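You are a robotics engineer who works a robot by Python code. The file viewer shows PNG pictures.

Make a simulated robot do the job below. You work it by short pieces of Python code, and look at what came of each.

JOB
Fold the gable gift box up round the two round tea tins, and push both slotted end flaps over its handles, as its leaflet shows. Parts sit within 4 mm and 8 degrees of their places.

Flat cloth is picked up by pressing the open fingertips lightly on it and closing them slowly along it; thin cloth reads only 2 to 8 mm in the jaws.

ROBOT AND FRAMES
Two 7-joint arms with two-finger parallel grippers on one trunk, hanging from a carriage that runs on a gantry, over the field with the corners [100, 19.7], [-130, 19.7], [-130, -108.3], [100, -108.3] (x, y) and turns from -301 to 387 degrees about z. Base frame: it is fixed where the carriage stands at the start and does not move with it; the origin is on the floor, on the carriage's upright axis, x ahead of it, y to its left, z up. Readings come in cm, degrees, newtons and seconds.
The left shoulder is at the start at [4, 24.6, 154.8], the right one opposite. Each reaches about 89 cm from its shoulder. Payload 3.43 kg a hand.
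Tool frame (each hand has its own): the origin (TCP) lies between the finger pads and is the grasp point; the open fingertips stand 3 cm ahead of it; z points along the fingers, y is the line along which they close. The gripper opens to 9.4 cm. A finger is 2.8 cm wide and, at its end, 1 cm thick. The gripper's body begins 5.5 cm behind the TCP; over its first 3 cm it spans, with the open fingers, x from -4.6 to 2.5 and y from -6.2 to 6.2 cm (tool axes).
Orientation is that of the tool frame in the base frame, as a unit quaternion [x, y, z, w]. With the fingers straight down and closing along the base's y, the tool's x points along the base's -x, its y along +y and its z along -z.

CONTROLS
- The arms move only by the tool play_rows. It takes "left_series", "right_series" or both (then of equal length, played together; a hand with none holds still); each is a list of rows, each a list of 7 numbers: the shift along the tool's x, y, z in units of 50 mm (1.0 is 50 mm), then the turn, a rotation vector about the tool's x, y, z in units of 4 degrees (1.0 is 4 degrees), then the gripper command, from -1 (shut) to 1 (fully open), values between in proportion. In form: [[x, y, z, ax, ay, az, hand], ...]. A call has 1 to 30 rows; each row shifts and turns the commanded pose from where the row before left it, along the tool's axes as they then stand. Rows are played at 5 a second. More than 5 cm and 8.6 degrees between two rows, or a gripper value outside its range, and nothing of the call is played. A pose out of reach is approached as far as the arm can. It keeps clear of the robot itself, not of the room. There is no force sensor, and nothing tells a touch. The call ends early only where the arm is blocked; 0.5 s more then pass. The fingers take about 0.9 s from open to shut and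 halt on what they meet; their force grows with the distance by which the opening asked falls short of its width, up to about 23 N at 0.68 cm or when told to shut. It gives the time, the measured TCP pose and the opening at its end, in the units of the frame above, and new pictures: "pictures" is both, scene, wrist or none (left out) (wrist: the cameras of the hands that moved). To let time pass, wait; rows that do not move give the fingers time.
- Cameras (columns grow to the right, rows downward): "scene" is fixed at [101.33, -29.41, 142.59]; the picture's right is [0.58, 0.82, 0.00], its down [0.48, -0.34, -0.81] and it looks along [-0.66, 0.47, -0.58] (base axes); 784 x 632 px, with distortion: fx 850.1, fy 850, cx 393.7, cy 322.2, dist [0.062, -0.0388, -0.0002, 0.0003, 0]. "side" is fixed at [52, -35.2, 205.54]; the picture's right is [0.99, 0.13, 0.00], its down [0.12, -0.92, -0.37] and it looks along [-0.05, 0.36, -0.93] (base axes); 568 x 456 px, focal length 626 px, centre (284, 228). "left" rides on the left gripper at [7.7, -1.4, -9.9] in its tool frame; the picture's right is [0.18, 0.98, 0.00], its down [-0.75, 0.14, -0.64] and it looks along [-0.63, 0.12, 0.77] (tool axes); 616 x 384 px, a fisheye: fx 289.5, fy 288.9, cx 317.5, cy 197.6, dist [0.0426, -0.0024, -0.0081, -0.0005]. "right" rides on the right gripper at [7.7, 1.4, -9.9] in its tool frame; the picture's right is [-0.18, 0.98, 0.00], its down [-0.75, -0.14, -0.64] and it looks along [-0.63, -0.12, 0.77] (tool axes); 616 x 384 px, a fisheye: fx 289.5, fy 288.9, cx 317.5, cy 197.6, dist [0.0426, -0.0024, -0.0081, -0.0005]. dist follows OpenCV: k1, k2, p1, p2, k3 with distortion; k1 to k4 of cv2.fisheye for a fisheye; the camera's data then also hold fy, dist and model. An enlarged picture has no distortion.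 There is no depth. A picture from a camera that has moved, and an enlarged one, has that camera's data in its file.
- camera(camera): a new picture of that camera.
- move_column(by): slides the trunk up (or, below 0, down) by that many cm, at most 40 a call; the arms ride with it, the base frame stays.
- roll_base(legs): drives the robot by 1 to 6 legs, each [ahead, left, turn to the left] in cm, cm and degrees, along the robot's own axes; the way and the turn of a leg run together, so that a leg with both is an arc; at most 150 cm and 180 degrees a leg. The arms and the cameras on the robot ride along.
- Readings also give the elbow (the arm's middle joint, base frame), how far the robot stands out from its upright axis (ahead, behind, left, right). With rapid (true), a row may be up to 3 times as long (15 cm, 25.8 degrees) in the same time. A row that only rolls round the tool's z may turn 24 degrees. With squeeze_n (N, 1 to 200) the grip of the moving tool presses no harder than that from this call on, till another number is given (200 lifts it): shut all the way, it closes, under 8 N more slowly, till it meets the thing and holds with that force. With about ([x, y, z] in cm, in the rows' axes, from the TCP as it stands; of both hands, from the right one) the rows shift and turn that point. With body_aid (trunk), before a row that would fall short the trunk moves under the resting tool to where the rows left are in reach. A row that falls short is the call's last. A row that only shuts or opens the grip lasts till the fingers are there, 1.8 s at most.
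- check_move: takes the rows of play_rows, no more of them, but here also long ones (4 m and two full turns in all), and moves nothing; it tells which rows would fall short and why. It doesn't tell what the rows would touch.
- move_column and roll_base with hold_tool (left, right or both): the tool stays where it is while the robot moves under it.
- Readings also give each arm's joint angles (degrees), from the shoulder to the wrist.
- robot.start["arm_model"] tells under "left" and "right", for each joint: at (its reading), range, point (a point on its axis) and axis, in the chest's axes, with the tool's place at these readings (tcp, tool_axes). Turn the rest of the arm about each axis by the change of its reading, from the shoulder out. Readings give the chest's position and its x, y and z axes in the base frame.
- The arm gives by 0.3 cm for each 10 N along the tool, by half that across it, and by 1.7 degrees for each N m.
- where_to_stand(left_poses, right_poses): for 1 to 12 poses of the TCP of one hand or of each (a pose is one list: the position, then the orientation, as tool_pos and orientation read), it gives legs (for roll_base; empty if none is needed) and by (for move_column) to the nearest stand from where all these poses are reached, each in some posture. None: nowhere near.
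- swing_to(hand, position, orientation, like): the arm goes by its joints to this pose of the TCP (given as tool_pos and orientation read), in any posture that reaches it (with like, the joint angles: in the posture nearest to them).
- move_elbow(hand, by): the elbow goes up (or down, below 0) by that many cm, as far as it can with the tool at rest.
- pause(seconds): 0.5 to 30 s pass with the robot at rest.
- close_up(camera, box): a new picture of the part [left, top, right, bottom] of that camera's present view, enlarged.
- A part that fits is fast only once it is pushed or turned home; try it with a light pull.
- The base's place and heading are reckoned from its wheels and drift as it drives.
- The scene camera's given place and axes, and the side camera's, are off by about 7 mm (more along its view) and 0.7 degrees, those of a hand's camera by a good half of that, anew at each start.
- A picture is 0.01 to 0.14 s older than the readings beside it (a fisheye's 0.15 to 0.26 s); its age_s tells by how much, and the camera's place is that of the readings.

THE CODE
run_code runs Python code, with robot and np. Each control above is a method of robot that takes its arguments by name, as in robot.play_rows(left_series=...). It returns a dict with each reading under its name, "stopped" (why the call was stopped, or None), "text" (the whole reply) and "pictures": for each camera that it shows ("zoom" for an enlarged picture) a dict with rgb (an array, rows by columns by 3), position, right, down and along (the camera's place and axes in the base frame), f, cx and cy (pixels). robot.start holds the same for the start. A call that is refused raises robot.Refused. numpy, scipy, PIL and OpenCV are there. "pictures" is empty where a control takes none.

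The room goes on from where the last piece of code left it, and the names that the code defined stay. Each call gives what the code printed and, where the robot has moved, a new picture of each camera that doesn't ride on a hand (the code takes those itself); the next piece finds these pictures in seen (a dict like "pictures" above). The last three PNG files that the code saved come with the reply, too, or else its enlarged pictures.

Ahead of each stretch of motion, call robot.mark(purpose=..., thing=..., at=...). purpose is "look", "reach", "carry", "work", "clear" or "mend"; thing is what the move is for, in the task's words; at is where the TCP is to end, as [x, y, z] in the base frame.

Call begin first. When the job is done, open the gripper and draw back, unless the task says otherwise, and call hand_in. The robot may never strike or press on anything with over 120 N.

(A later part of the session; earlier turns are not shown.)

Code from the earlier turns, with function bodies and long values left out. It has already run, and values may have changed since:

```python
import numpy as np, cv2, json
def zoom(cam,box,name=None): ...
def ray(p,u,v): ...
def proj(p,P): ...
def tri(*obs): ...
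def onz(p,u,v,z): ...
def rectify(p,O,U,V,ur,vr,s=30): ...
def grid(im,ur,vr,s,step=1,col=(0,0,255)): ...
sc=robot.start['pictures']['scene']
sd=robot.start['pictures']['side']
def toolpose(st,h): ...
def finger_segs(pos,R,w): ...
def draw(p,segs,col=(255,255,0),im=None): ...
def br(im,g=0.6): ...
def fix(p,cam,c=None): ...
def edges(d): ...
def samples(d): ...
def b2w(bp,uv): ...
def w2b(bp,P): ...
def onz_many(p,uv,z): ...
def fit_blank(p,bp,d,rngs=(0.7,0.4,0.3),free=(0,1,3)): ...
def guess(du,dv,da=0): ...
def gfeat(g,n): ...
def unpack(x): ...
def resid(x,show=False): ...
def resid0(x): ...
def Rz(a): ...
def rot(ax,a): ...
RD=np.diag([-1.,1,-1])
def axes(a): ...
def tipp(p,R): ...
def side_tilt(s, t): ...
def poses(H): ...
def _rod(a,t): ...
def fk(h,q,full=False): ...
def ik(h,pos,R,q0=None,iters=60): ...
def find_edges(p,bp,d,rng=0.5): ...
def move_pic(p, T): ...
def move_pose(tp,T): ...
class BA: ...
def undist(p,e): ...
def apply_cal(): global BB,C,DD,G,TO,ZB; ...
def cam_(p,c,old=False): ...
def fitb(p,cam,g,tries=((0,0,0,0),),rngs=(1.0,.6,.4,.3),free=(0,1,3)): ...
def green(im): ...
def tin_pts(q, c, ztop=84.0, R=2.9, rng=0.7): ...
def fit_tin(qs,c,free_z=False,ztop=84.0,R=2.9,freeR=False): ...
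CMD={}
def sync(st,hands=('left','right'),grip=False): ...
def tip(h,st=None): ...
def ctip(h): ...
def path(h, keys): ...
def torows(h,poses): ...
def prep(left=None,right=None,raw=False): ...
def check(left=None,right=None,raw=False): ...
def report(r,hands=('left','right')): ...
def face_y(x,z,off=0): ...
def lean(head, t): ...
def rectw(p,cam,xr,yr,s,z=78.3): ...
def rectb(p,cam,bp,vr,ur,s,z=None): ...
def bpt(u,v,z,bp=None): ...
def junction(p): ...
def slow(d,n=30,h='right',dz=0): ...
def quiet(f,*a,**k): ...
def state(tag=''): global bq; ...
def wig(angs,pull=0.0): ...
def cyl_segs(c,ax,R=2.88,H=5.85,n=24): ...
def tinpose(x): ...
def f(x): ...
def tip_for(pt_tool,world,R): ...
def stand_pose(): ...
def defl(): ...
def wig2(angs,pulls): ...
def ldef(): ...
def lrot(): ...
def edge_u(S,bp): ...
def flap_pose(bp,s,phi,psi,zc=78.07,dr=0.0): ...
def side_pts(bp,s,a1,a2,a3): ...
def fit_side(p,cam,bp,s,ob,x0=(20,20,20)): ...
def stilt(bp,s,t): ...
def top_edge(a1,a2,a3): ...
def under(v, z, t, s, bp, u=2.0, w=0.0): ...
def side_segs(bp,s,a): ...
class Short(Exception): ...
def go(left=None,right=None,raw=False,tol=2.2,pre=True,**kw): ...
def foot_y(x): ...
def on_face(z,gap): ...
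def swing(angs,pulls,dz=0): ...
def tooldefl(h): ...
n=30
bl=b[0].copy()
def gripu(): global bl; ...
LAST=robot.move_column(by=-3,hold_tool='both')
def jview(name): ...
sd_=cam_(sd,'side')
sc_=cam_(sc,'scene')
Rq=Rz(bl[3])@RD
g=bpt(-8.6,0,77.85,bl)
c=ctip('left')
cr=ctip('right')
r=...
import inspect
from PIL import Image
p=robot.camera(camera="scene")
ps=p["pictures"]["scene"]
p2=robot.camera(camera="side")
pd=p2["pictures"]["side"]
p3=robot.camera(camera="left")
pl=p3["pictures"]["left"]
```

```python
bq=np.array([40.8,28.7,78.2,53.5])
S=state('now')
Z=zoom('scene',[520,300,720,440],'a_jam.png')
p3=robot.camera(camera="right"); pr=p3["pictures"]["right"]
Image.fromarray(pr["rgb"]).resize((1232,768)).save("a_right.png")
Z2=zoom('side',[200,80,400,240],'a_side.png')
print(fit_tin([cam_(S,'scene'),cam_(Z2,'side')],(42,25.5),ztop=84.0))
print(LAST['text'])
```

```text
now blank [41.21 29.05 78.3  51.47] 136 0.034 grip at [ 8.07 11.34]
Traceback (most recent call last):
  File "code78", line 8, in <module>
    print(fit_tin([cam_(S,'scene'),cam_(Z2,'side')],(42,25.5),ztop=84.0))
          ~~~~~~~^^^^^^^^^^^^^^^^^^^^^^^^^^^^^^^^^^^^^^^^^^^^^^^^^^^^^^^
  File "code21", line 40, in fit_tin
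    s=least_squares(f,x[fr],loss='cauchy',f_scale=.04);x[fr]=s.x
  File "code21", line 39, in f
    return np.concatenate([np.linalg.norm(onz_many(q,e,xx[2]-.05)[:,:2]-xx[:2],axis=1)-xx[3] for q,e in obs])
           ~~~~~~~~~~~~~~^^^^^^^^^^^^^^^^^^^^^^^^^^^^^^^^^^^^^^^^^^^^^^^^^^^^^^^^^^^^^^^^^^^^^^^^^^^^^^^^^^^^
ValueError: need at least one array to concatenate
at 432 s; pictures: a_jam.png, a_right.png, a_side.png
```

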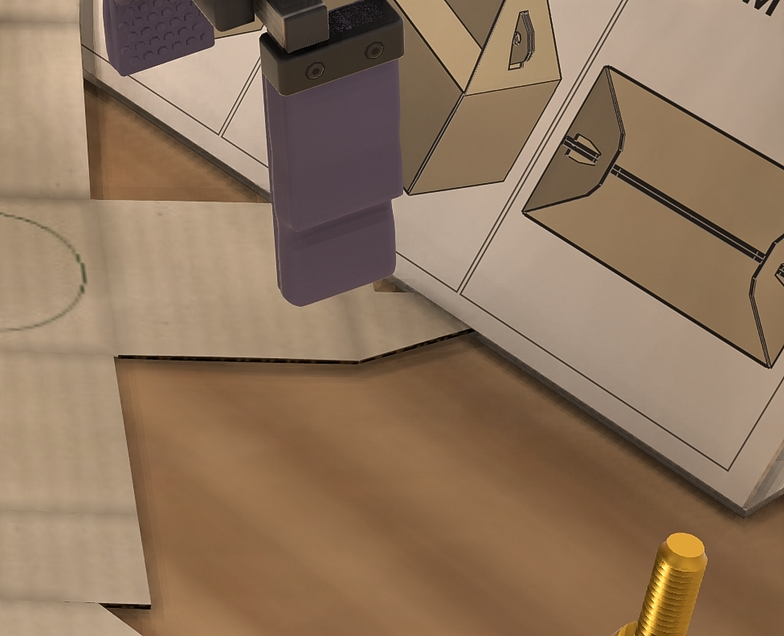

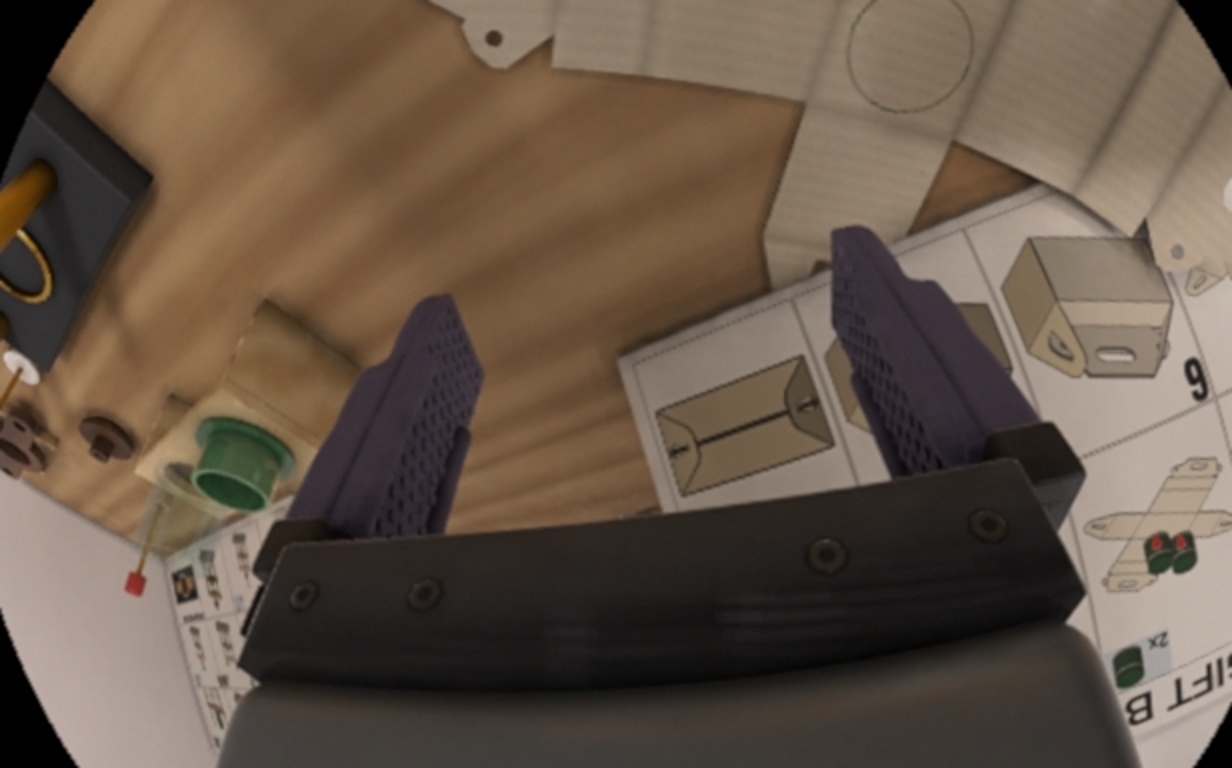

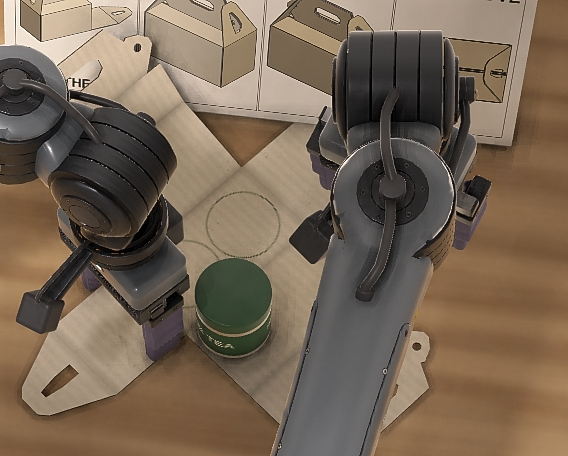

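```python
Lj=zoom('left',[120,20,520,300],'a_left.png')
b=fitb(Lj,'left',np.r_[41.0,29.05,78.25,51.5],[(0,0,0,0),(.3,.3,0,0),(0,0,0,1.5),(0,0,0,-1.5)],free=(0,1,3));bl=b[0]
print(bl,len(b[1]),b[2],w2b(bl,tip('left'))[0])
p,R=toolpose(LAST,'left');print('yaw',np.degrees(np.arctan2(-R[1,0],-R[0,0])),tip('left'),ctip('left'))
print(LAST['text'])
```

```text
[41.1  29.33 78.25 50.93] 38 0.013324292792502579 [-8.91 -0.14]
yaw 47.53900732635649 [35.38 22.49 78.11] [35.7  22.34 77.85]
time: 424.1
left_tool_pos: [35.37, 22.53, 81.11]
left_orientation: [-0.403, 0.915, -0.006, -0.001]
left_gripper_width: 7.03
left_joint angles: [12.3, 3.4, -26.3, 74.6, -58.6, -79.4, 68.1]
left_elbow: [6.62, 7.87, 107.26]
right_tool_pos: [54.9, 27.72, 94.02]
right_orientation: [-0.568, 0.816, 0.059, 0.085]
right_gripper_width: 9.38
right_joint angles: [16.2, -2.9, -17.6, 85.5, -14.4, -90.0, 25.5]
right_elbow: [49.77, -11.84, 108.39]
left joints allow a turn about the tool's z of: [330.0, -210.0]
right joints allow a turn about the tool's z of: [180.0, -340.0]
trunk travel left (down, up): [-63.1, 15.0]
robot x, y, heading: [22.83, -16.16, 62.9]
stands out: [57.0, 9.4, 32.3, 30.7]
chest position: [22.72, -16.09, 139.96]
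chest axes: [[0.4557, 0.8901, -0.0001], [-0.8901, 0.4557, -0.0005], [-0.0004, 0.0004, 1.0]]
at 435 s; pictures: a_left.png
```

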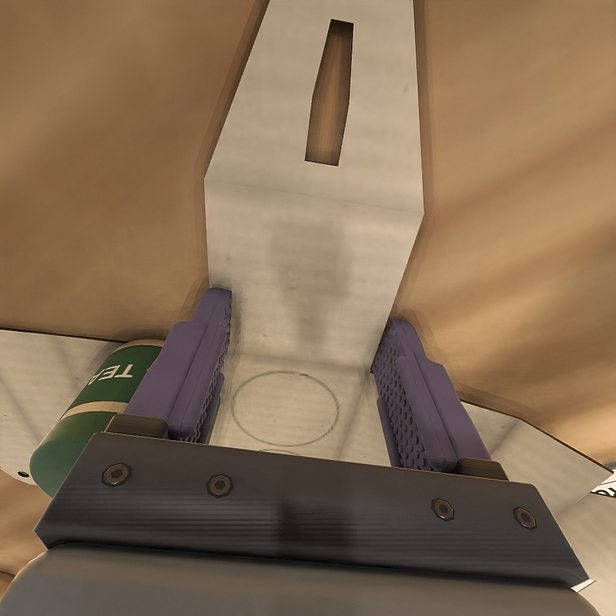

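```python
robot.mark(purpose="mend",thing="gable gift box blank, wedged in the leaflet stand",at=[35.6,22.4,80.9])
sync(LAST,['left']);CMD['left']=(CMD['left'][0],CMD['left'][1],6.5)
bp=np.array([41.05,29.25,78.25,51.2]);Rl=Rz(bp[3])@RD
t0=bpt(-8.8,0,77.85,bp)
go(left=[(2,tip('left')+[0,0,.7],CMD['left'][1],8.0),(5,t0+[0,0,.9],Rl,9.4),(7,t0+[0,0,.9],Rl,9.4),(9,t0,Rl,9.4),(10,t0,Rl,9.4),(14,t0,Rl,6.5),(16,t0,Rl,6.5)])
print(LAST['left_gripper_width'])
```

```text
t 439.3 stopped None chest [22.75, -16.15, 139.9]
left tip [36.01 22.31 78.12] err [ 0.44 -0.06  0.27] rot err [-0.32 -0.66 -0.27] w 6.82 q [11.9, 3.4, -27.1, 75.2, -55.9, -79.2, 69.5]
6.82
at 439 s; pictures: scene, side
```

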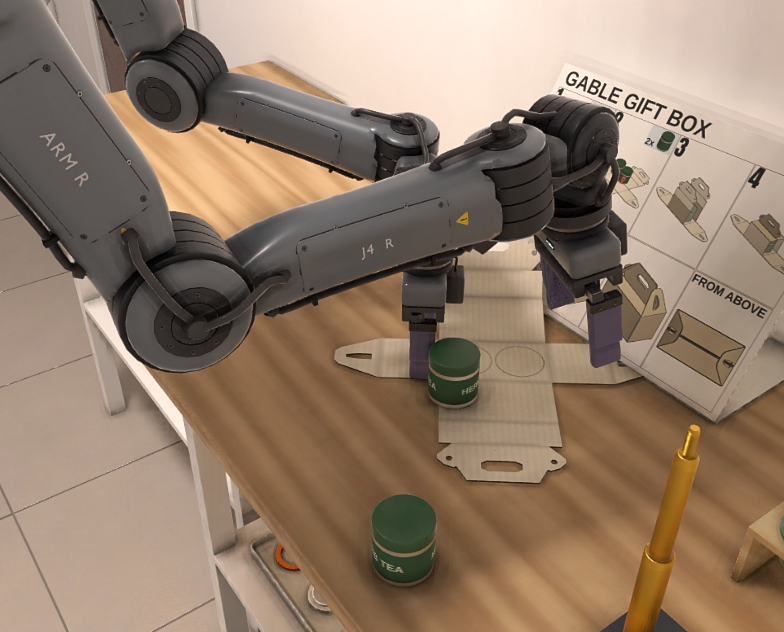

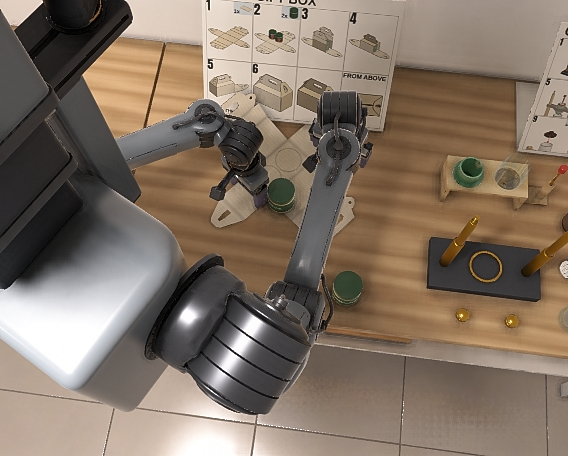

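```python
Lj=zoom('left',[120,20,520,300],'a_left.png')
b=fitb(Lj,'left',np.r_[41.6,29.05,78.25,51.5],[(0,0,0,0),(.5,-.3,0,0),(-.5,.3,0,0)],free=(0,1,3));bl=b[0]
print(bl,len(b[1]),b[2],w2b(bl,tip('left'))[0])
S=zoom('scene',[300,280,560,490],'a_scene.png')
```

```text
[41.71 29.05 78.25 51.07] 39 0.0135868196105573 [-8.82 -0.19]
at 443 s; pictures: a_left.png, a_scene.png
```

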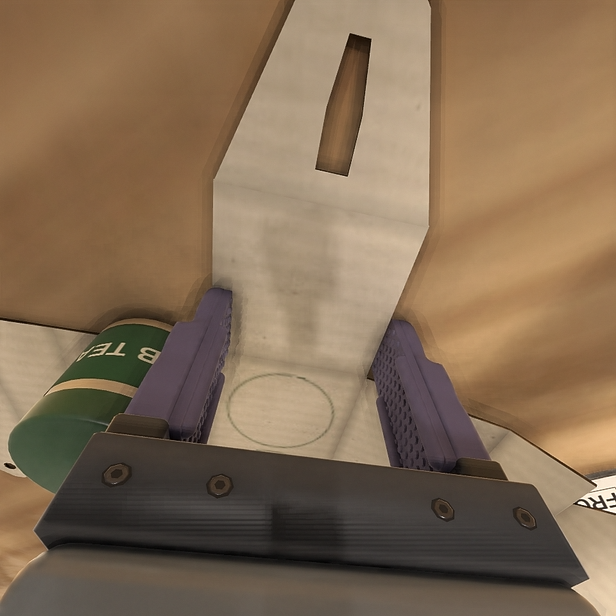

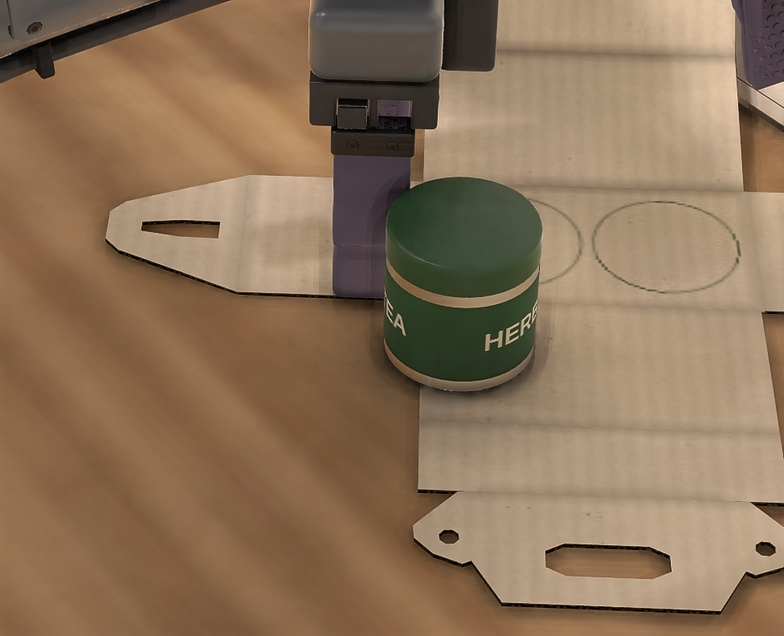

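```python
import time
sync(LAST,['right'])
Rr=lean(95,46)
kr=[(6,[56.5,38.5,84.5],lean(90,40),0.0),(9,[57,42.3,81.9],Rr,0.0),(13,[56.9,44.1,81.2],Rr,0.0)]
p,R,w=CMD['left']
check(right=kr)
Jc=np.array([48.8,42.8,0])
pl_=tip('left')
for a in (14,28):
    print(a,Jc+Rz(a)@(pl_-Jc))
```

```text
right_series 13 max step 2.6 turn 7.9
every row is in reach
14 [41.35 19.83 78.12]
28 [47.13 18.71 78.12]
at 446 s; pictures: scene, side
```

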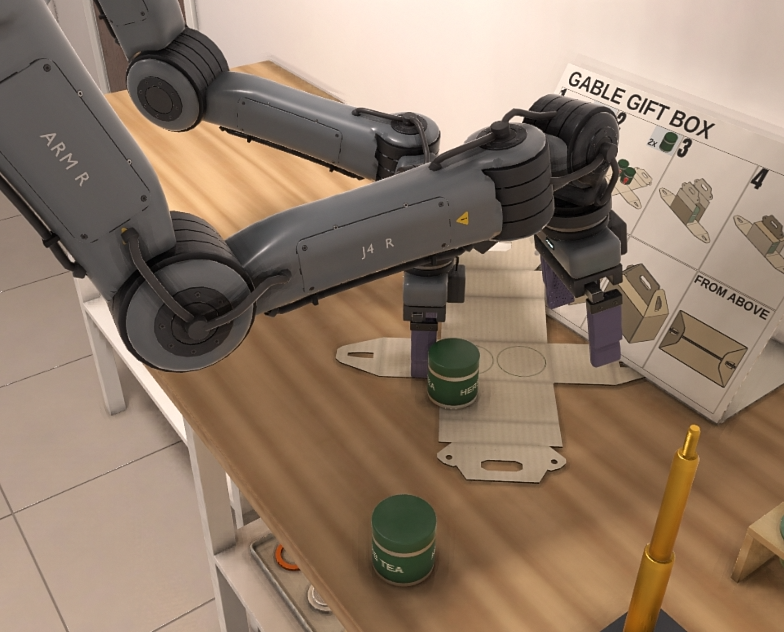

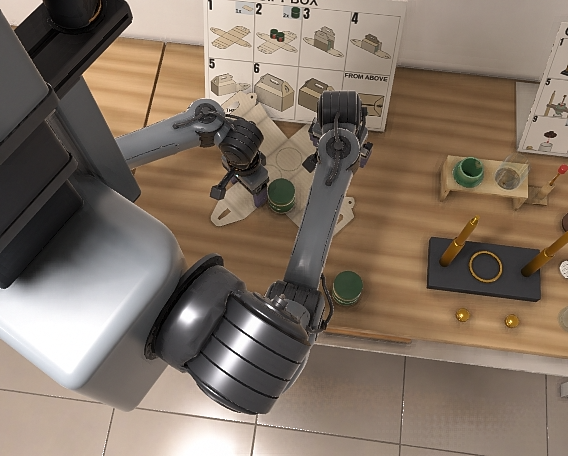

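```python
q=cam_(seen['scene'],'scene');print('stand corner',onz(q,(717,421),78.1))
Rr=lean(97,46)
robot.mark(purpose="mend",thing="leaflet stand, to hold it while the blank is freed",at=[59.2,42.0,83.3])
t_=time.time()
go(right=[(6,[58.3,38.3,84.5],lean(90,40),0.0),(9,[59,42.0,81.9],Rr,0.0),(13,[58.9,44.1,81.2],Rr,0.0)])
print(tooldefl('right'),time.time()-t_)
robot.mark(purpose="mend",thing="gable gift box blank, wedged in the leaflet stand",at=[41,19.6,80.3])
p,R,w=CMD['left'];Jc=np.array([48.8,42.8,0]);n=30;out=[]
ub=R[:,0]*[1,1,0];ub/=np.linalg.norm(ub)
for i in range(n):
    a=12*max(0,i-2)/(n-3);Q=Rz(a);d=0.5*min(1,max(0,i-2)/8)
    out.append((Jc+Q@(p+ub*d-Jc)+[0,0,-.65*min(1,(i+1)/3)],Q@R,6.5))
go(left=out,raw=True,tol=2.6);report(LAST,['right']);print(time.time()-t_)
S=state('after')
```

```text
Traceback (most recent call last):
  File "code83", line 2, in <module>
    q=cam_(seen['scene'],'scene');print('stand corner',onz(q,(717,421),78.1))
                                                       ~~~^^^^^^^^^^^^^^^^^^
TypeError: onz() missing 1 required positional argument: 'z'
at 446 s; pictures: none, as the robot has not moved
```

```python
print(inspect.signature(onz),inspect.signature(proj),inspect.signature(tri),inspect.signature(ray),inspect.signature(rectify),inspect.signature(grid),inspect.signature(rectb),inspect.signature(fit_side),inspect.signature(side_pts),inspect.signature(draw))
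Rr=lean(97,46)
robot.mark(purpose="mend",thing="leaflet stand, to hold it while the blank is freed",at=[59.2,42.0,83.3])
t_=time.time()
go(right=[(6,[58.3,38.3,84.5],lean(90,40),0.0),(9,[59,42.0,81.9],Rr,0.0),(13,[58.9,44.1,81.2],Rr,0.0)])
print(tooldefl('right'),time.time()-t_)
robot.mark(purpose="mend",thing="gable gift box blank, wedged in the leaflet stand",at=[41,19.6,80.3])
p,R,w=CMD['left'];Jc=np.array([48.8,42.8,0]);n=30;out=[]
ub=R[:,0]*[1,1,0];ub/=np.linalg.norm(ub)
for i in range(n):
    a=12*max(0,i-2)/(n-3);Q=Rz(a);d=0.5*min(1,max(0,i-2)/8)
    out.append((Jc+Q@(p+ub*d-Jc)+[0,0,-.65*min(1,(i+1)/3)],Q@R,6.5))
go(left=out,raw=True,tol=2.6);report(LAST,['right']);print(time.time()-t_)
bq=np.array([44.5,27.5,78.2,61]);S=state('after')
```

```text
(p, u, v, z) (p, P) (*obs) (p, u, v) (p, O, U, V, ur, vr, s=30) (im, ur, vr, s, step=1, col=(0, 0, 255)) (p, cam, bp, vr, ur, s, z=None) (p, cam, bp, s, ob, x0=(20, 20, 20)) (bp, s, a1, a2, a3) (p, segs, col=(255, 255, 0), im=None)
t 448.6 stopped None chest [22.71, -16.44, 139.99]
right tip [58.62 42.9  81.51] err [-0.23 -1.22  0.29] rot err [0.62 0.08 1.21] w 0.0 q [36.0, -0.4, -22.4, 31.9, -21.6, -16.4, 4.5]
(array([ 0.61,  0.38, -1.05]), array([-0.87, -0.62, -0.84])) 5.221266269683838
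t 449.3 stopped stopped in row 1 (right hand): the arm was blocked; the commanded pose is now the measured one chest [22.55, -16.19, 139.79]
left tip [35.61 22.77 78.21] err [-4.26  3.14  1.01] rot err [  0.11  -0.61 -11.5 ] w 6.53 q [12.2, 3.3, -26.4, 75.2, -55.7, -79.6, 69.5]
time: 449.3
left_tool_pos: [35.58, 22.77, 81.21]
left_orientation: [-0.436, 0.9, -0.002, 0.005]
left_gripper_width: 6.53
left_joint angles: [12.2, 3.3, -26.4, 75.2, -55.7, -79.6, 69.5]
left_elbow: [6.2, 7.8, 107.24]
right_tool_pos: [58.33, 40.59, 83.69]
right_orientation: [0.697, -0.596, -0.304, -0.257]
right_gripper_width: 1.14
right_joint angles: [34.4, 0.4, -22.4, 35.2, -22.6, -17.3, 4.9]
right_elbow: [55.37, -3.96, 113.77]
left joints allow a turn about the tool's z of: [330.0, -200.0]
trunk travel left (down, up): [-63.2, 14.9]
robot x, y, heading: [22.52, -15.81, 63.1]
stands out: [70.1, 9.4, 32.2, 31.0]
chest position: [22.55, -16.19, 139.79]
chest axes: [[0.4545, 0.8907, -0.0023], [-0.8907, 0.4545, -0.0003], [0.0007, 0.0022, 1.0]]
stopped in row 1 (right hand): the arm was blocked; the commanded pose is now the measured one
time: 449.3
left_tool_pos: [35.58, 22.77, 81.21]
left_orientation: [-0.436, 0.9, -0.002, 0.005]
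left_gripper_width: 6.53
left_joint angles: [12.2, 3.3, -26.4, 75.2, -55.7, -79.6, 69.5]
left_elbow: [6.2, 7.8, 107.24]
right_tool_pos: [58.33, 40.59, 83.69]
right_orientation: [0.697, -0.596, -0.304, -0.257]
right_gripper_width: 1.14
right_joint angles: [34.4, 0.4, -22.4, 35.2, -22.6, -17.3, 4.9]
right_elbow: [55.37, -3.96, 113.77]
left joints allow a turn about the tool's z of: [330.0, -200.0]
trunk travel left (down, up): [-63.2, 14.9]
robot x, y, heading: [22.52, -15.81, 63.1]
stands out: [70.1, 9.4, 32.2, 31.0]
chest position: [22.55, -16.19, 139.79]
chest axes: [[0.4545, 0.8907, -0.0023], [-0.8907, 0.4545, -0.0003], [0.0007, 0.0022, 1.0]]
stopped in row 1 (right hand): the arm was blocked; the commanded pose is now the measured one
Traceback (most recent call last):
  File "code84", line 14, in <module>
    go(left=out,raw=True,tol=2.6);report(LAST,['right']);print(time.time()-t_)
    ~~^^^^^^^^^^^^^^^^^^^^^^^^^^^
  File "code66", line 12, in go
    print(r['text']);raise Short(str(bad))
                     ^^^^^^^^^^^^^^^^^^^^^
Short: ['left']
at 449 s; pictures: scene, side
```

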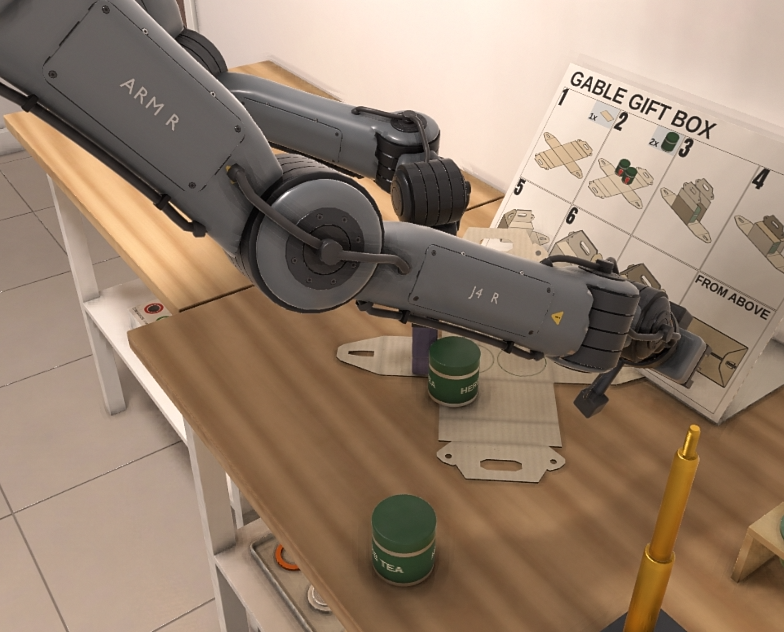

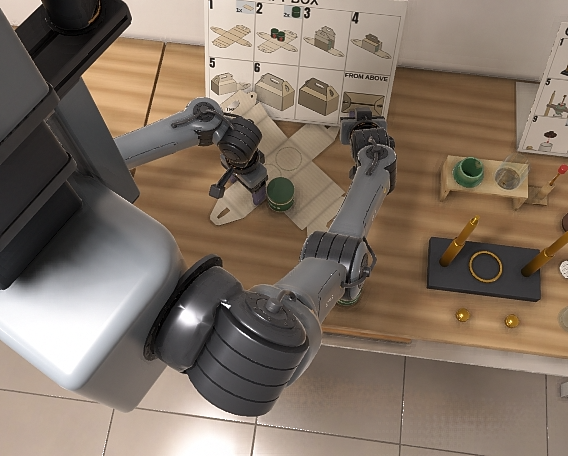

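```python
robot.mark(purpose="mend",thing="leaflet stand, to hold it while the blank is freed",at=[58.3,40.6,83.7])
r=robot.move_column(by=-8,hold_tool="both");LAST=r;print(r['text'])
sync(LAST);print(tip('left'),tip('right'),CMD['left'][2],CMD['right'][2])
```

```text
time: 451.1
left_tool_pos: [35.66, 22.95, 81.26]
left_orientation: [-0.436, 0.9, 0.0, 0.006]
left_gripper_width: 6.56
left_joint angles: [6.3, -9.0, -8.7, 86.2, -66.8, -98.2, 65.0]
left_elbow: [10.76, 2.38, 100.25]
left hand out of reach, approached as far as the arm can: row 1
right_tool_pos: [58.94, 40.69, 83.7]
right_orientation: [0.695, -0.6, -0.3, -0.26]
right_gripper_width: 0.02
right_joint angles: [29.4, 3.7, -20.4, 55.7, -26.8, -31.3, 11.3]
right_elbow: [56.12, -7.04, 105.1]
trunk travel left (down, up): [-56.4, 21.7]
robot x, y, heading: [22.92, -16.13, 63.0]
stands out: [70.2, 9.4, 31.1, 32.7]
chest position: [22.63, -16.28, 133.13]
chest axes: [[0.4558, 0.8901, -0.0009], [-0.8901, 0.4558, -0.0005], [0.0, 0.001, 1.0]]
[35.69 22.97 78.26] [58.63 42.85 81.65] 6.5 0.0
at 451 s; pictures: scene, side
```

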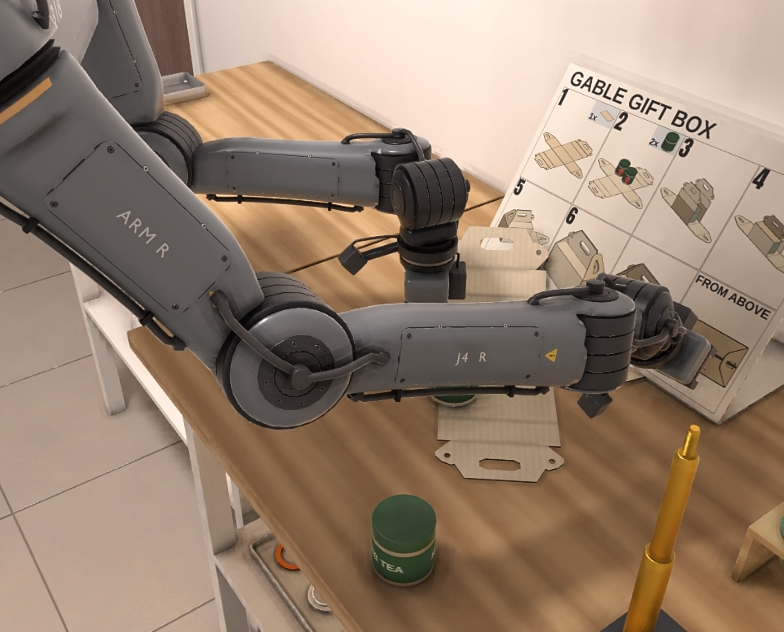

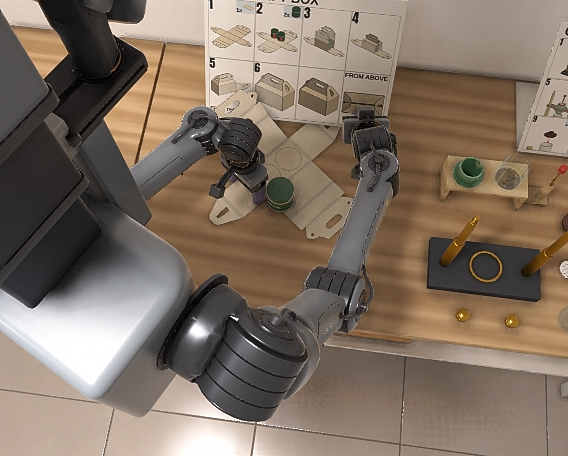

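```python
def arc_rows(ang,Jc,n=30,pull=0.5,dz=0,pitch=0,lead=3):
    p,R,w=CMD['left'];t=p+3*R[:,2];out=[]
    ub=R[:,0]*[1,1,0];ub/=np.linalg.norm(ub);vb=np.array([-ub[1],ub[0],0])
    for i in range(n):
        s=max(0,i+1-lead)/(n-lead);a=ang*s;Q=Rz(a);d=pull*min(1,s*3)
        Rn=Q@rot(vb,pitch*min(1,(i+1)/6))@R
        out.append((Jc+Q@(t+ub*d-Jc)+[0,0,dz*min(1,(i+1)/3)]-3*Rn[:,2],Rn,w))
    return out
robot.mark(purpose="mend",thing="gable gift box blank, wedged in the leaflet stand",at=[40,19.8,80.3])
Jc=np.array([49.0,42.8,0])
out=arc_rows(12,Jc,dz=-.85,pitch=6)
print(out[-1][1][:,2])
p,R,w=CMD['right'];outr=[(p+np.array([0,.65,-.15])*min(1,(i+1)/3),R,0.0) for i in range(30)]
go(left=out,right=outr,raw=True,tol=2.6)
Z2=zoom('side',[200,80,400,240],'a_side.png')
```

```text
[ 0.06  0.1  -0.99]
t 457.6 stopped None chest [22.67, -16.43, 133.13]
left tip [39.48 19.98 78.29] err [-0.43 -0.14  0.88] rot err [-1.12 -0.34 -0.84] w 6.68 q [6.8, -2.2, -25.3, 89.1, -54.1, -90.9, 79.4]
right tip [59.58 42.66 81.66] err [ 0.89 -0.85  0.17] rot err [-0.08 -0.41 -1.32] w 0.1 q [29.5, 4.1, -20.2, 55.8, -26.0, -31.6, 11.3]
at 458 s; pictures: scene, side, a_side.png
```

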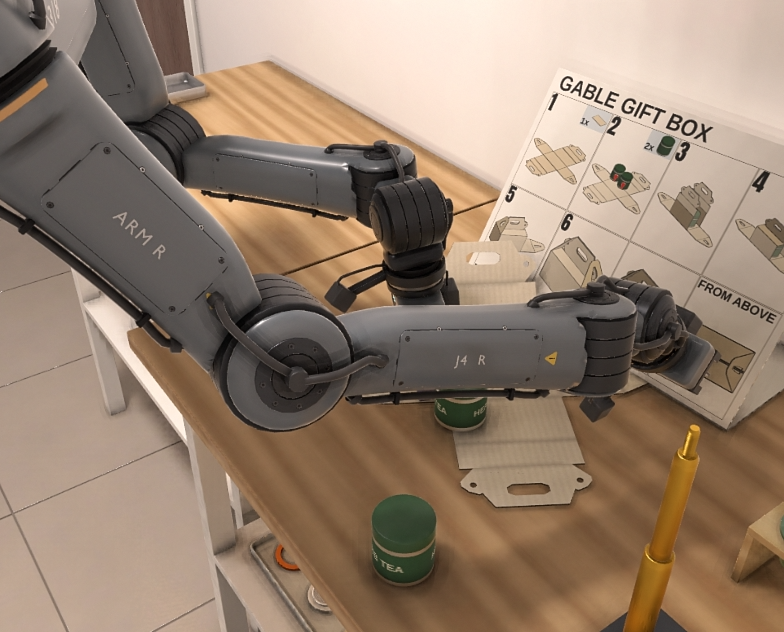

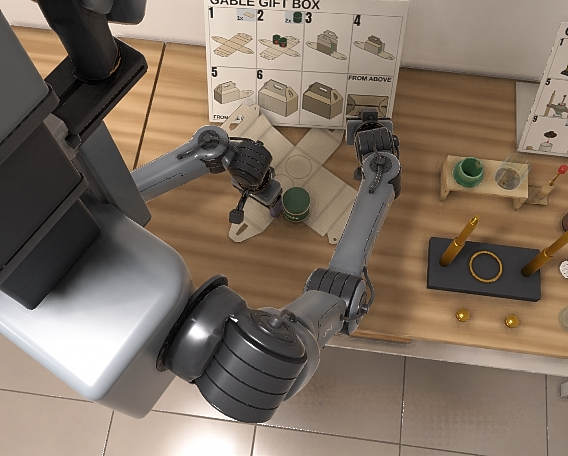

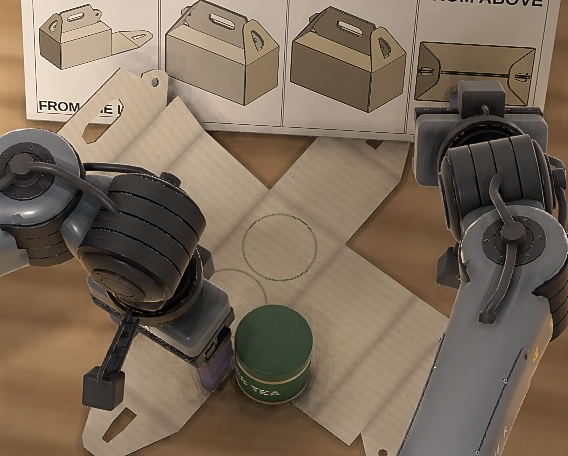

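```python
robot.mark(purpose="mend",thing="leaflet stand, to hold it at its left end while the blank is freed",at=[39.5,29,93.3])
r=robot.move_column(by=12);print(r['stopped'],r['chest position'])
r=robot.roll_base(legs=[[8.0,4.1,0]],hold_tool="right");LAST=r;print(r['text'])
sync(LAST);print(tip('left'),tip('right'))
Z2=zoom('side',[180,60,420,260],'a_side.png')
```

```text
None [22.6, -16.11, 144.84]
time: 462.1
left_tool_pos: [39.72, 28.88, 92.41]
left_orientation: [-0.527, 0.848, 0.028, 0.05]
left_gripper_width: 6.55
left_joint angles: [8.5, -0.5, -29.2, 87.6, -53.6, -89.1, 83.6]
left_elbow: [8.04, 13.56, 111.5]
right_tool_pos: [58.86, 41.82, 95.51]
right_orientation: [0.695, -0.6, -0.301, -0.26]
right_gripper_width: 0.01
right_joint angles: [15.3, 10.2, -17.6, 76.8, -30.8, -35.7, 15.6]
right_elbow: [56.05, -6.69, 113.59]
trunk travel left (down, up): [-68.2, 9.9]
robot x, y, heading: [22.92, -7.41, 63.1]
stands out: [63.2, 9.4, 31.2, 36.6]
chest position: [22.72, -7.11, 144.89]
chest axes: [[0.4548, 0.8906, -0.0001], [-0.8906, 0.4548, -0.0001], [0.0, 0.0001, 1.0]]
[39.89 29.18 89.43] [58.54 43.99 93.46]
at 462 s; pictures: scene, side, a_side.png
```

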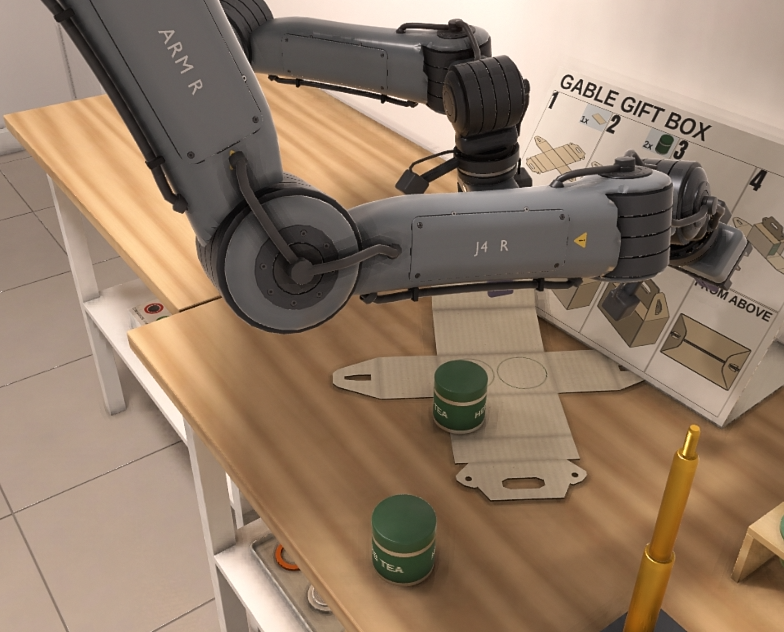

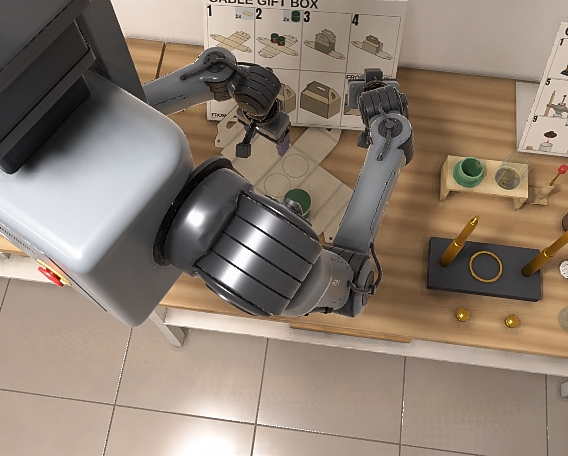

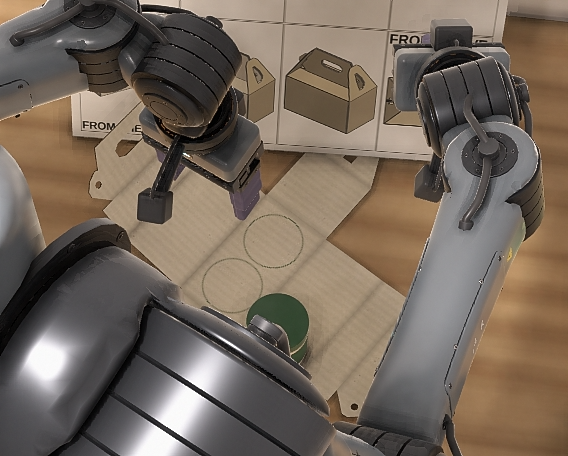

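```python
qs=cam_(seen['scene'],'scene');qz=cam_(Z2,'side')
print('stand L',onz(qz,72,137,78.1),'R',onz(qz,508,160,78.1),onz(qs,724,425,78.1))
print('tin',onz(qs,460.5,378,84.0))
bq=np.array([43.3,27.8,78.2,55]);b=fitb(seen['scene'],'scene',np.r_[bq[:2],78.3,bq[3]],[(0,0,0,0),(1,0,0,0),(-1,0,0,0),(0,-1,0,0),(0,0,0,3)]);bq=b[0];print(bq,len(b[1]),b[2])
```

```text
stand L [23.59 39.38 78.1 ] R [68.36 42.48 78.1 ] [65.48 42.34 78.1 ]
tin [47.5  18.71 84.  ]
[44.01 27.4  78.3  57.68] 155 0.07205594186113728
at 462 s; pictures: none, as the robot has not moved
```

```python
robot.mark(purpose="mend",thing="leaflet stand (left hand) and the loose tea tin (right hand)",at=[23.2,41.7,83.4])
Rl=lean(50,46);Rt=lean(60,0)
kl=[(5,[31,30.5,94],lean(56,16),3.0),(11,[21.5,35.5,88],lean(50,40),0.0),(15,[23.2,39.0,82.2],Rl,0.0),(24,[24.4,42.3,81.6],Rl,0.0),(28,[24.5,43.1,81.4],Rl,0.0)]
kr=[(6,[56,34,93],lean(85,30),4.0),(18,[45.5,19.5,89.5],Rt,9.4),(28,[45.2,19.6,88],Rt,9.4)]
go(left=kl,right=kr)
print(tooldefl('left'))
Rj=zoom('right',[130,0,530,280],'a_right.png');q=cam_(Rj,'right')
for g in [(45,19.8),(46,19.3)]:
    try: print(fit_tin([q],g,ztop=84.0))
    except Exception as e: print(e)
```

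```text
t 468.8 stopped None chest [22.7, -7.13, 144.88]
left tip [24.51 42.78 81.77] err [-0.   -0.32  0.37] rot err [ 0.14 -0.12 -0.27] w 0.02 q [11.4, 42.9, -69.6, 88.1, 18.6, -27.4, 53.5]
right tip [45.41 19.56 88.12] err [ 0.21 -0.05  0.12] rot err [ 0.16 -0.04  0.  ] w 9.37 q [-8.0, 2.7, -24.5, 102.0, -14.8, -93.4, 42.3]
(array([-0.09, -0.2 , -0.43]), array([ 0.19, -0.18,  0.19]))
(array([45.32, 20.13, 84.  ,  2.9 ]), [29], np.float64(0.007))
(array([45.32, 20.13, 84.  ,  2.9 ]), [29], np.float64(0.006))
at 469 s; pictures: scene, side, a_right.png
```

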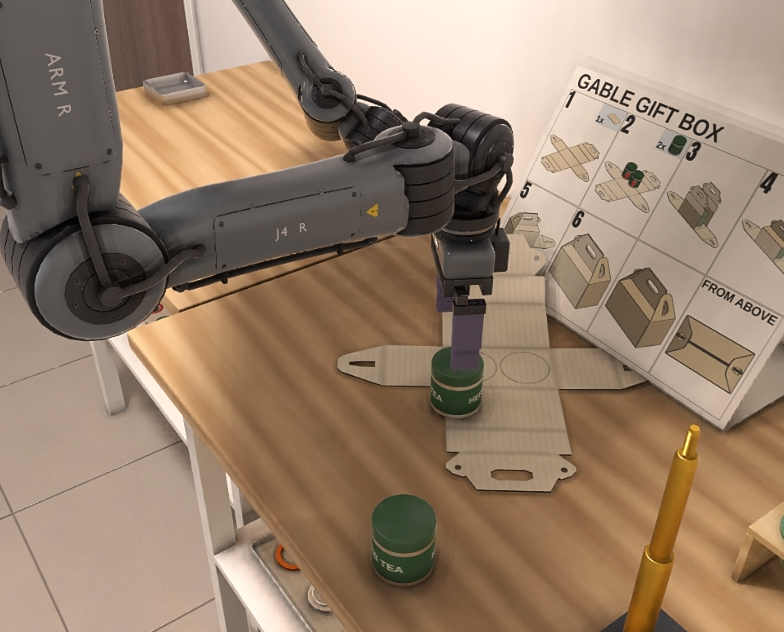

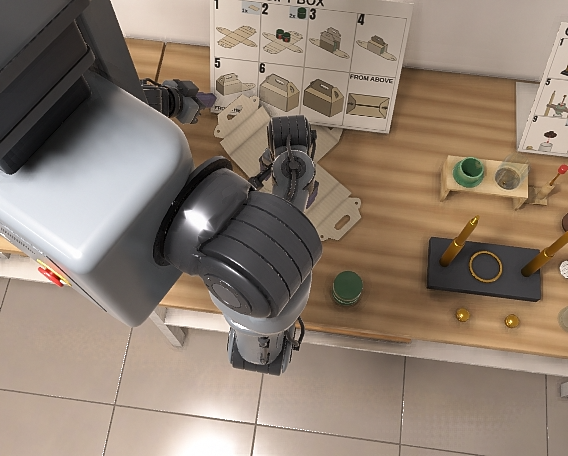

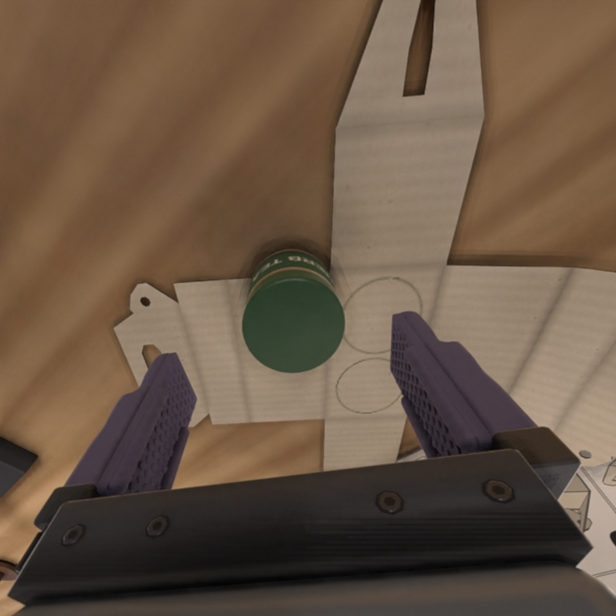

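```python
sync(LAST,['right'])
Rt=lean(58,7);c=np.array([45.32,20.13,81.8]);t0=c+3*Rt[:,2]
robot.mark(purpose="mend",thing="round tea tin, off the wedged blank",at=c.tolist())
tpark=np.array([50.5,2.5,81.8-.17])+3*Rt[:,2]
check(right=[(4,t0+[0,0,5]-[.3,.5,0],Rt,9.4),(9,t0,Rt,9.0),(14,t0+[0,0,2.5],Rt,0),(24,tpark+[0,0,2],Rt,0),(27,tpark,Rt,0)])
go(right=[(4,t0+[0,0,5.5]-[.1,.2,0],Rt,9.4),(9,t0,Rt,8.6),(12,t0,Rt,0),(14,t0,Rt,0),(18,t0+[0,-.3,2.2],Rt,0)])
Rj=zoom('right',[130,40,530,320],'a_right.png')
```

```text
right_series 27 max step 2.7 turn 2.5
every row is in reach
t 473.6 stopped None chest [22.71, -7.14, 144.88]
right tip [45.51 20.21 80.95] err [-0.01  0.08 -0.07] rot err [-0.19 -0.05  0.1 ] w 5.83 q [-3.6, 11.2, -37.2, 91.4, -7.9, -76.6, 51.1]
at 474 s; pictures: scene, side, a_right.png
```

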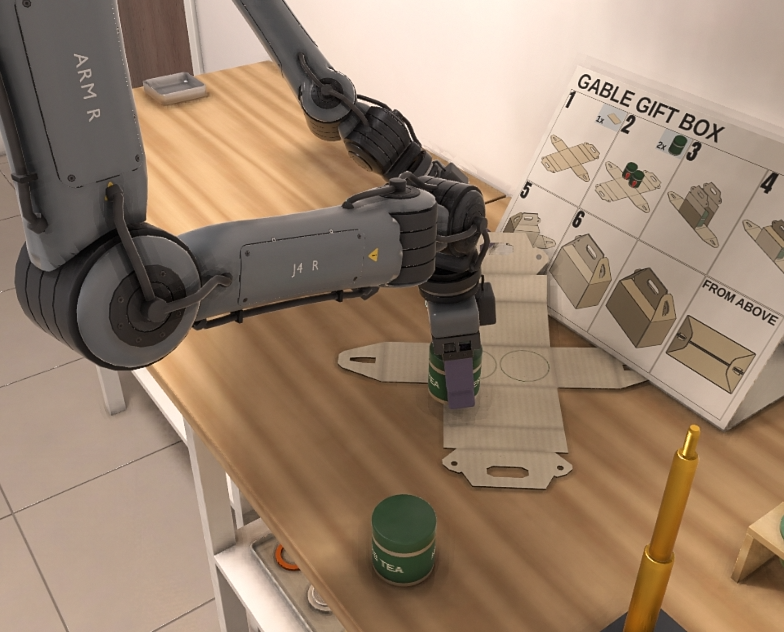

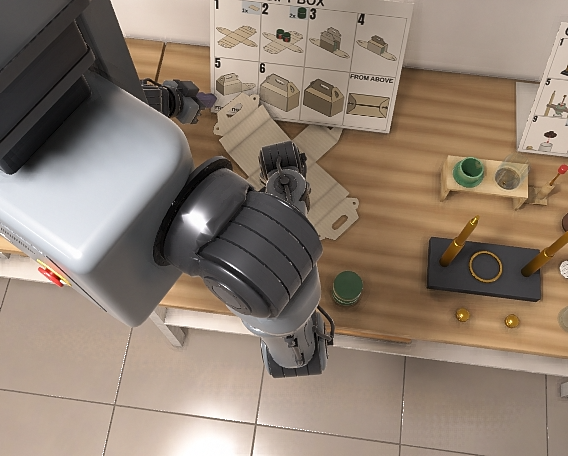

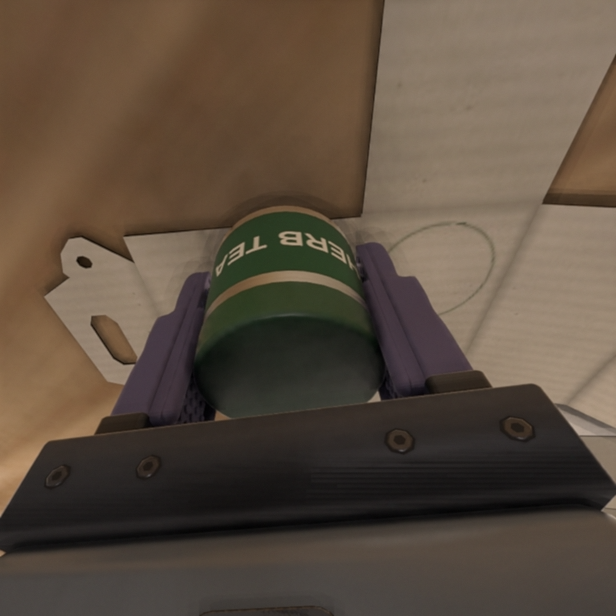

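```python
robot.mark(purpose="mend",thing="round tea tin, set down clear of the blank",at=[50.5,2.5,81.63])
tpark=np.array([50.5,2.5,81.8-.2])+3*Rt[:,2]
go(right=[(8,tpark+[-.2,.8,2],Rt,0),(12,tpark,Rt,0),(13,tpark,Rt,0),(16,tpark,Rt,8.0),(21,tpark+[0,-.3,8],Rt,8.0)])
S=zoom('scene',[310,230,680,520],'a_scene.png')
b=fitb(S,'scene',np.r_[42,29,78.3,52],[(0,0,0,0),(1,0,0,0),(-1,0,0,0),(0,-1,0,0),(0,0,0,3)]);bq=b[0];print(bq,len(b[1]),b[2])
report(LAST)
```

```text
t 478.5 stopped None chest [22.71, -7.14, 144.9]
right tip [50.7   2.43 86.61] err [ 0.   -0.07 -0.01] rot err [-0.19 -0.05  0.1 ] w 8.03 q [-34.4, 24.9, -17.5, 121.4, -20.2, -74.1, 53.8]
[42.51 28.95 78.3  50.3 ] 155 0.035461832385785375
t 478.5 stopped None chest [22.71, -7.14, 144.9]
left tip [24.54 42.72 81.67] err [ 0.04 -0.38  0.27] rot err [ 0.05 -0.04 -0.15] w 0.02 q [11.5, 42.8, -69.6, 88.0, 18.4, -27.4, 53.5]
right tip [50.7   2.43 86.61] err [ 0.   -0.07 -0.01] rot err [-0.19 -0.05  0.1 ] w 8.03 q [-34.4, 24.9, -17.5, 121.4, -20.2, -74.1, 53.8]
at 478 s; pictures: scene, side, a_scene.png
```

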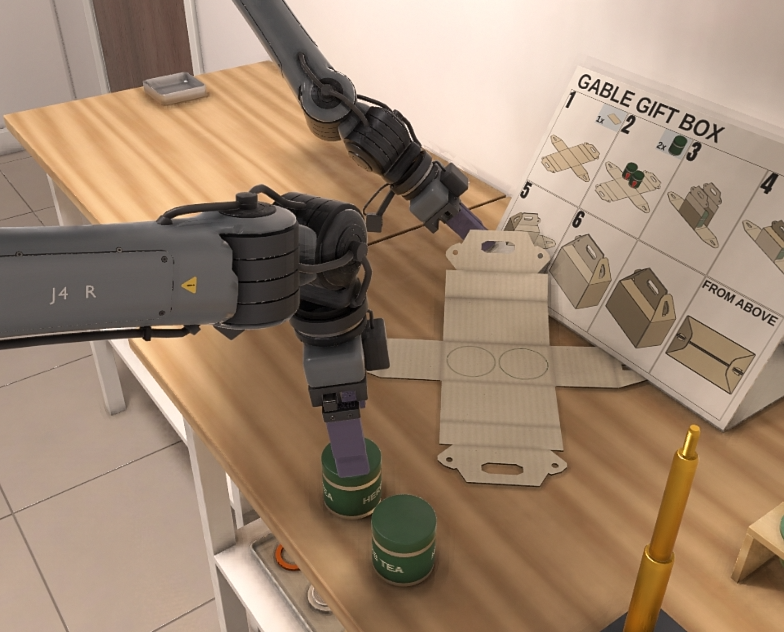

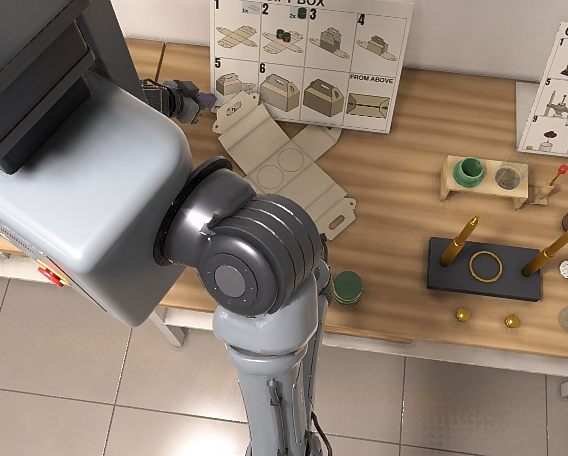

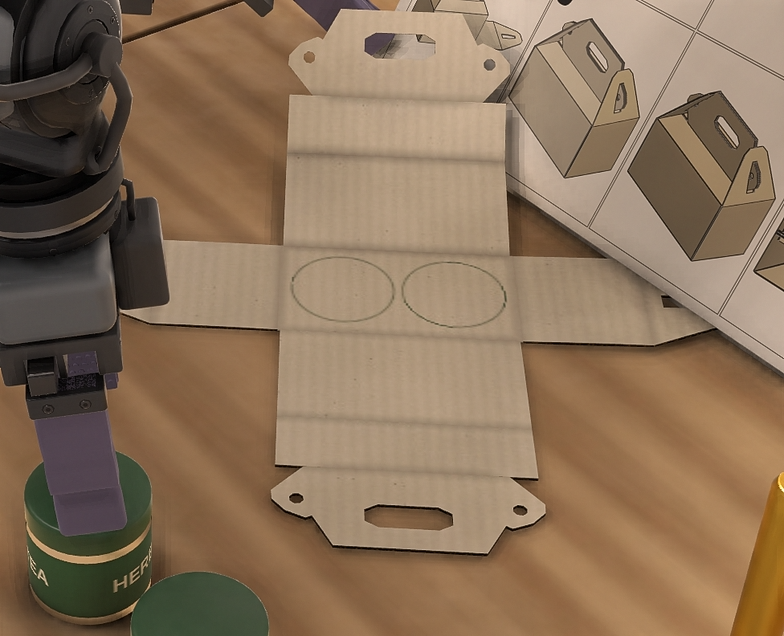

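```python
robot.mark(purpose="mend",thing="gable gift box blank, wedged in the leaflet stand",at=[35.1,20.2,80.4])
bp=bq-[.25,0,0,0];Rp=lean(bp[3]+4,7);t0=bpt(-10.8,0,78.3,bp)
go(right=[(5,[45,10,87],lean(57,7),6),(11,t0+[.3,-.4,2.2],Rp,5.0),(14,t0,Rp,5.0),(16,t0-[0,0,.85],Rp,5.0)],
   left=[(12,ctip('left'),None,0),(16,ctip('left')+[0,.55,-.1],None,0)])
Jc=np.array([49.8,42.8,0])
def arc(h,ang,Jc,n=30,pull=0.0):
    p,R,w=CMD[h];t=p+3*R[:,2];out=[];ub=(t-Jc)*[1,1,0];ub/=np.linalg.norm(ub)
    for i in range(n):
        s=(i+1)/n;Q=Rz(ang*s);Rn=Q@R
        out.append((Jc+Q@(t+ub*pull*min(1,s*3)-Jc)-3*Rn[:,2],Rn,w))
    return out
def meas(tag=''):
    global bq
    S=zoom('scene',[310,230,760,580],'a_scene.png')
    b=fitb(S,'scene',np.r_[bq[:2],78.3,bq[3]],[(0,0,0,0),(1,-.5,0,3),(2,-1,0,6),(.5,-.8,0,1.5),(-.7,0,0,0)]);bq=b[0];print(tag,bq,len(b[1]),round(b[2],3),'pin',w2b(bq-[.25,0,0,0],tip('right'))[0]);return S
go(right=arc('right',7,Jc,pull=.4),raw=True);report(LAST,['left']);S=meas()
```

```text
t 482.0 stopped None chest [22.77, -7.16, 144.85]
left tip [24.4  42.86 81.53] err [-0.11 -0.79  0.23] rot err [-0.   -0.07 -0.29] w 0.02 q [11.6, 42.8, -69.5, 87.5, 18.1, -26.9, 53.7]
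right tip [35.29 20.66 78.37] err [-0.05  0.02  0.92] rot err [-0.16  0.33  0.23] w 4.93 q [3.6, 6.9, -55.6, 81.0, -3.3, -74.2, 67.4]
t 488.3 stopped None chest [22.72, -7.09, 144.86]
right tip [37.3  19.37 78.26] err [-0.61  0.63  0.81] rot err [ 0.88  1.67 -0.39] w 5.1 q [1.4, 11.4, -52.6, 85.4, -10.4, -71.4, 65.6]
t 488.3 stopped None chest [22.72, -7.09, 144.86]
left tip [24.74 42.69 81.61] err [ 0.21 -0.95  0.31] rot err [-0.   -0.25 -0.74] w 0.02 q [11.7, 42.6, -69.5, 87.4, 17.6, -26.6, 53.8]
 [42.48 29.04 78.3  51.25] 151 0.024 pin [-10.64   2.21]
at 488 s; pictures: scene, side, a_scene.png
```

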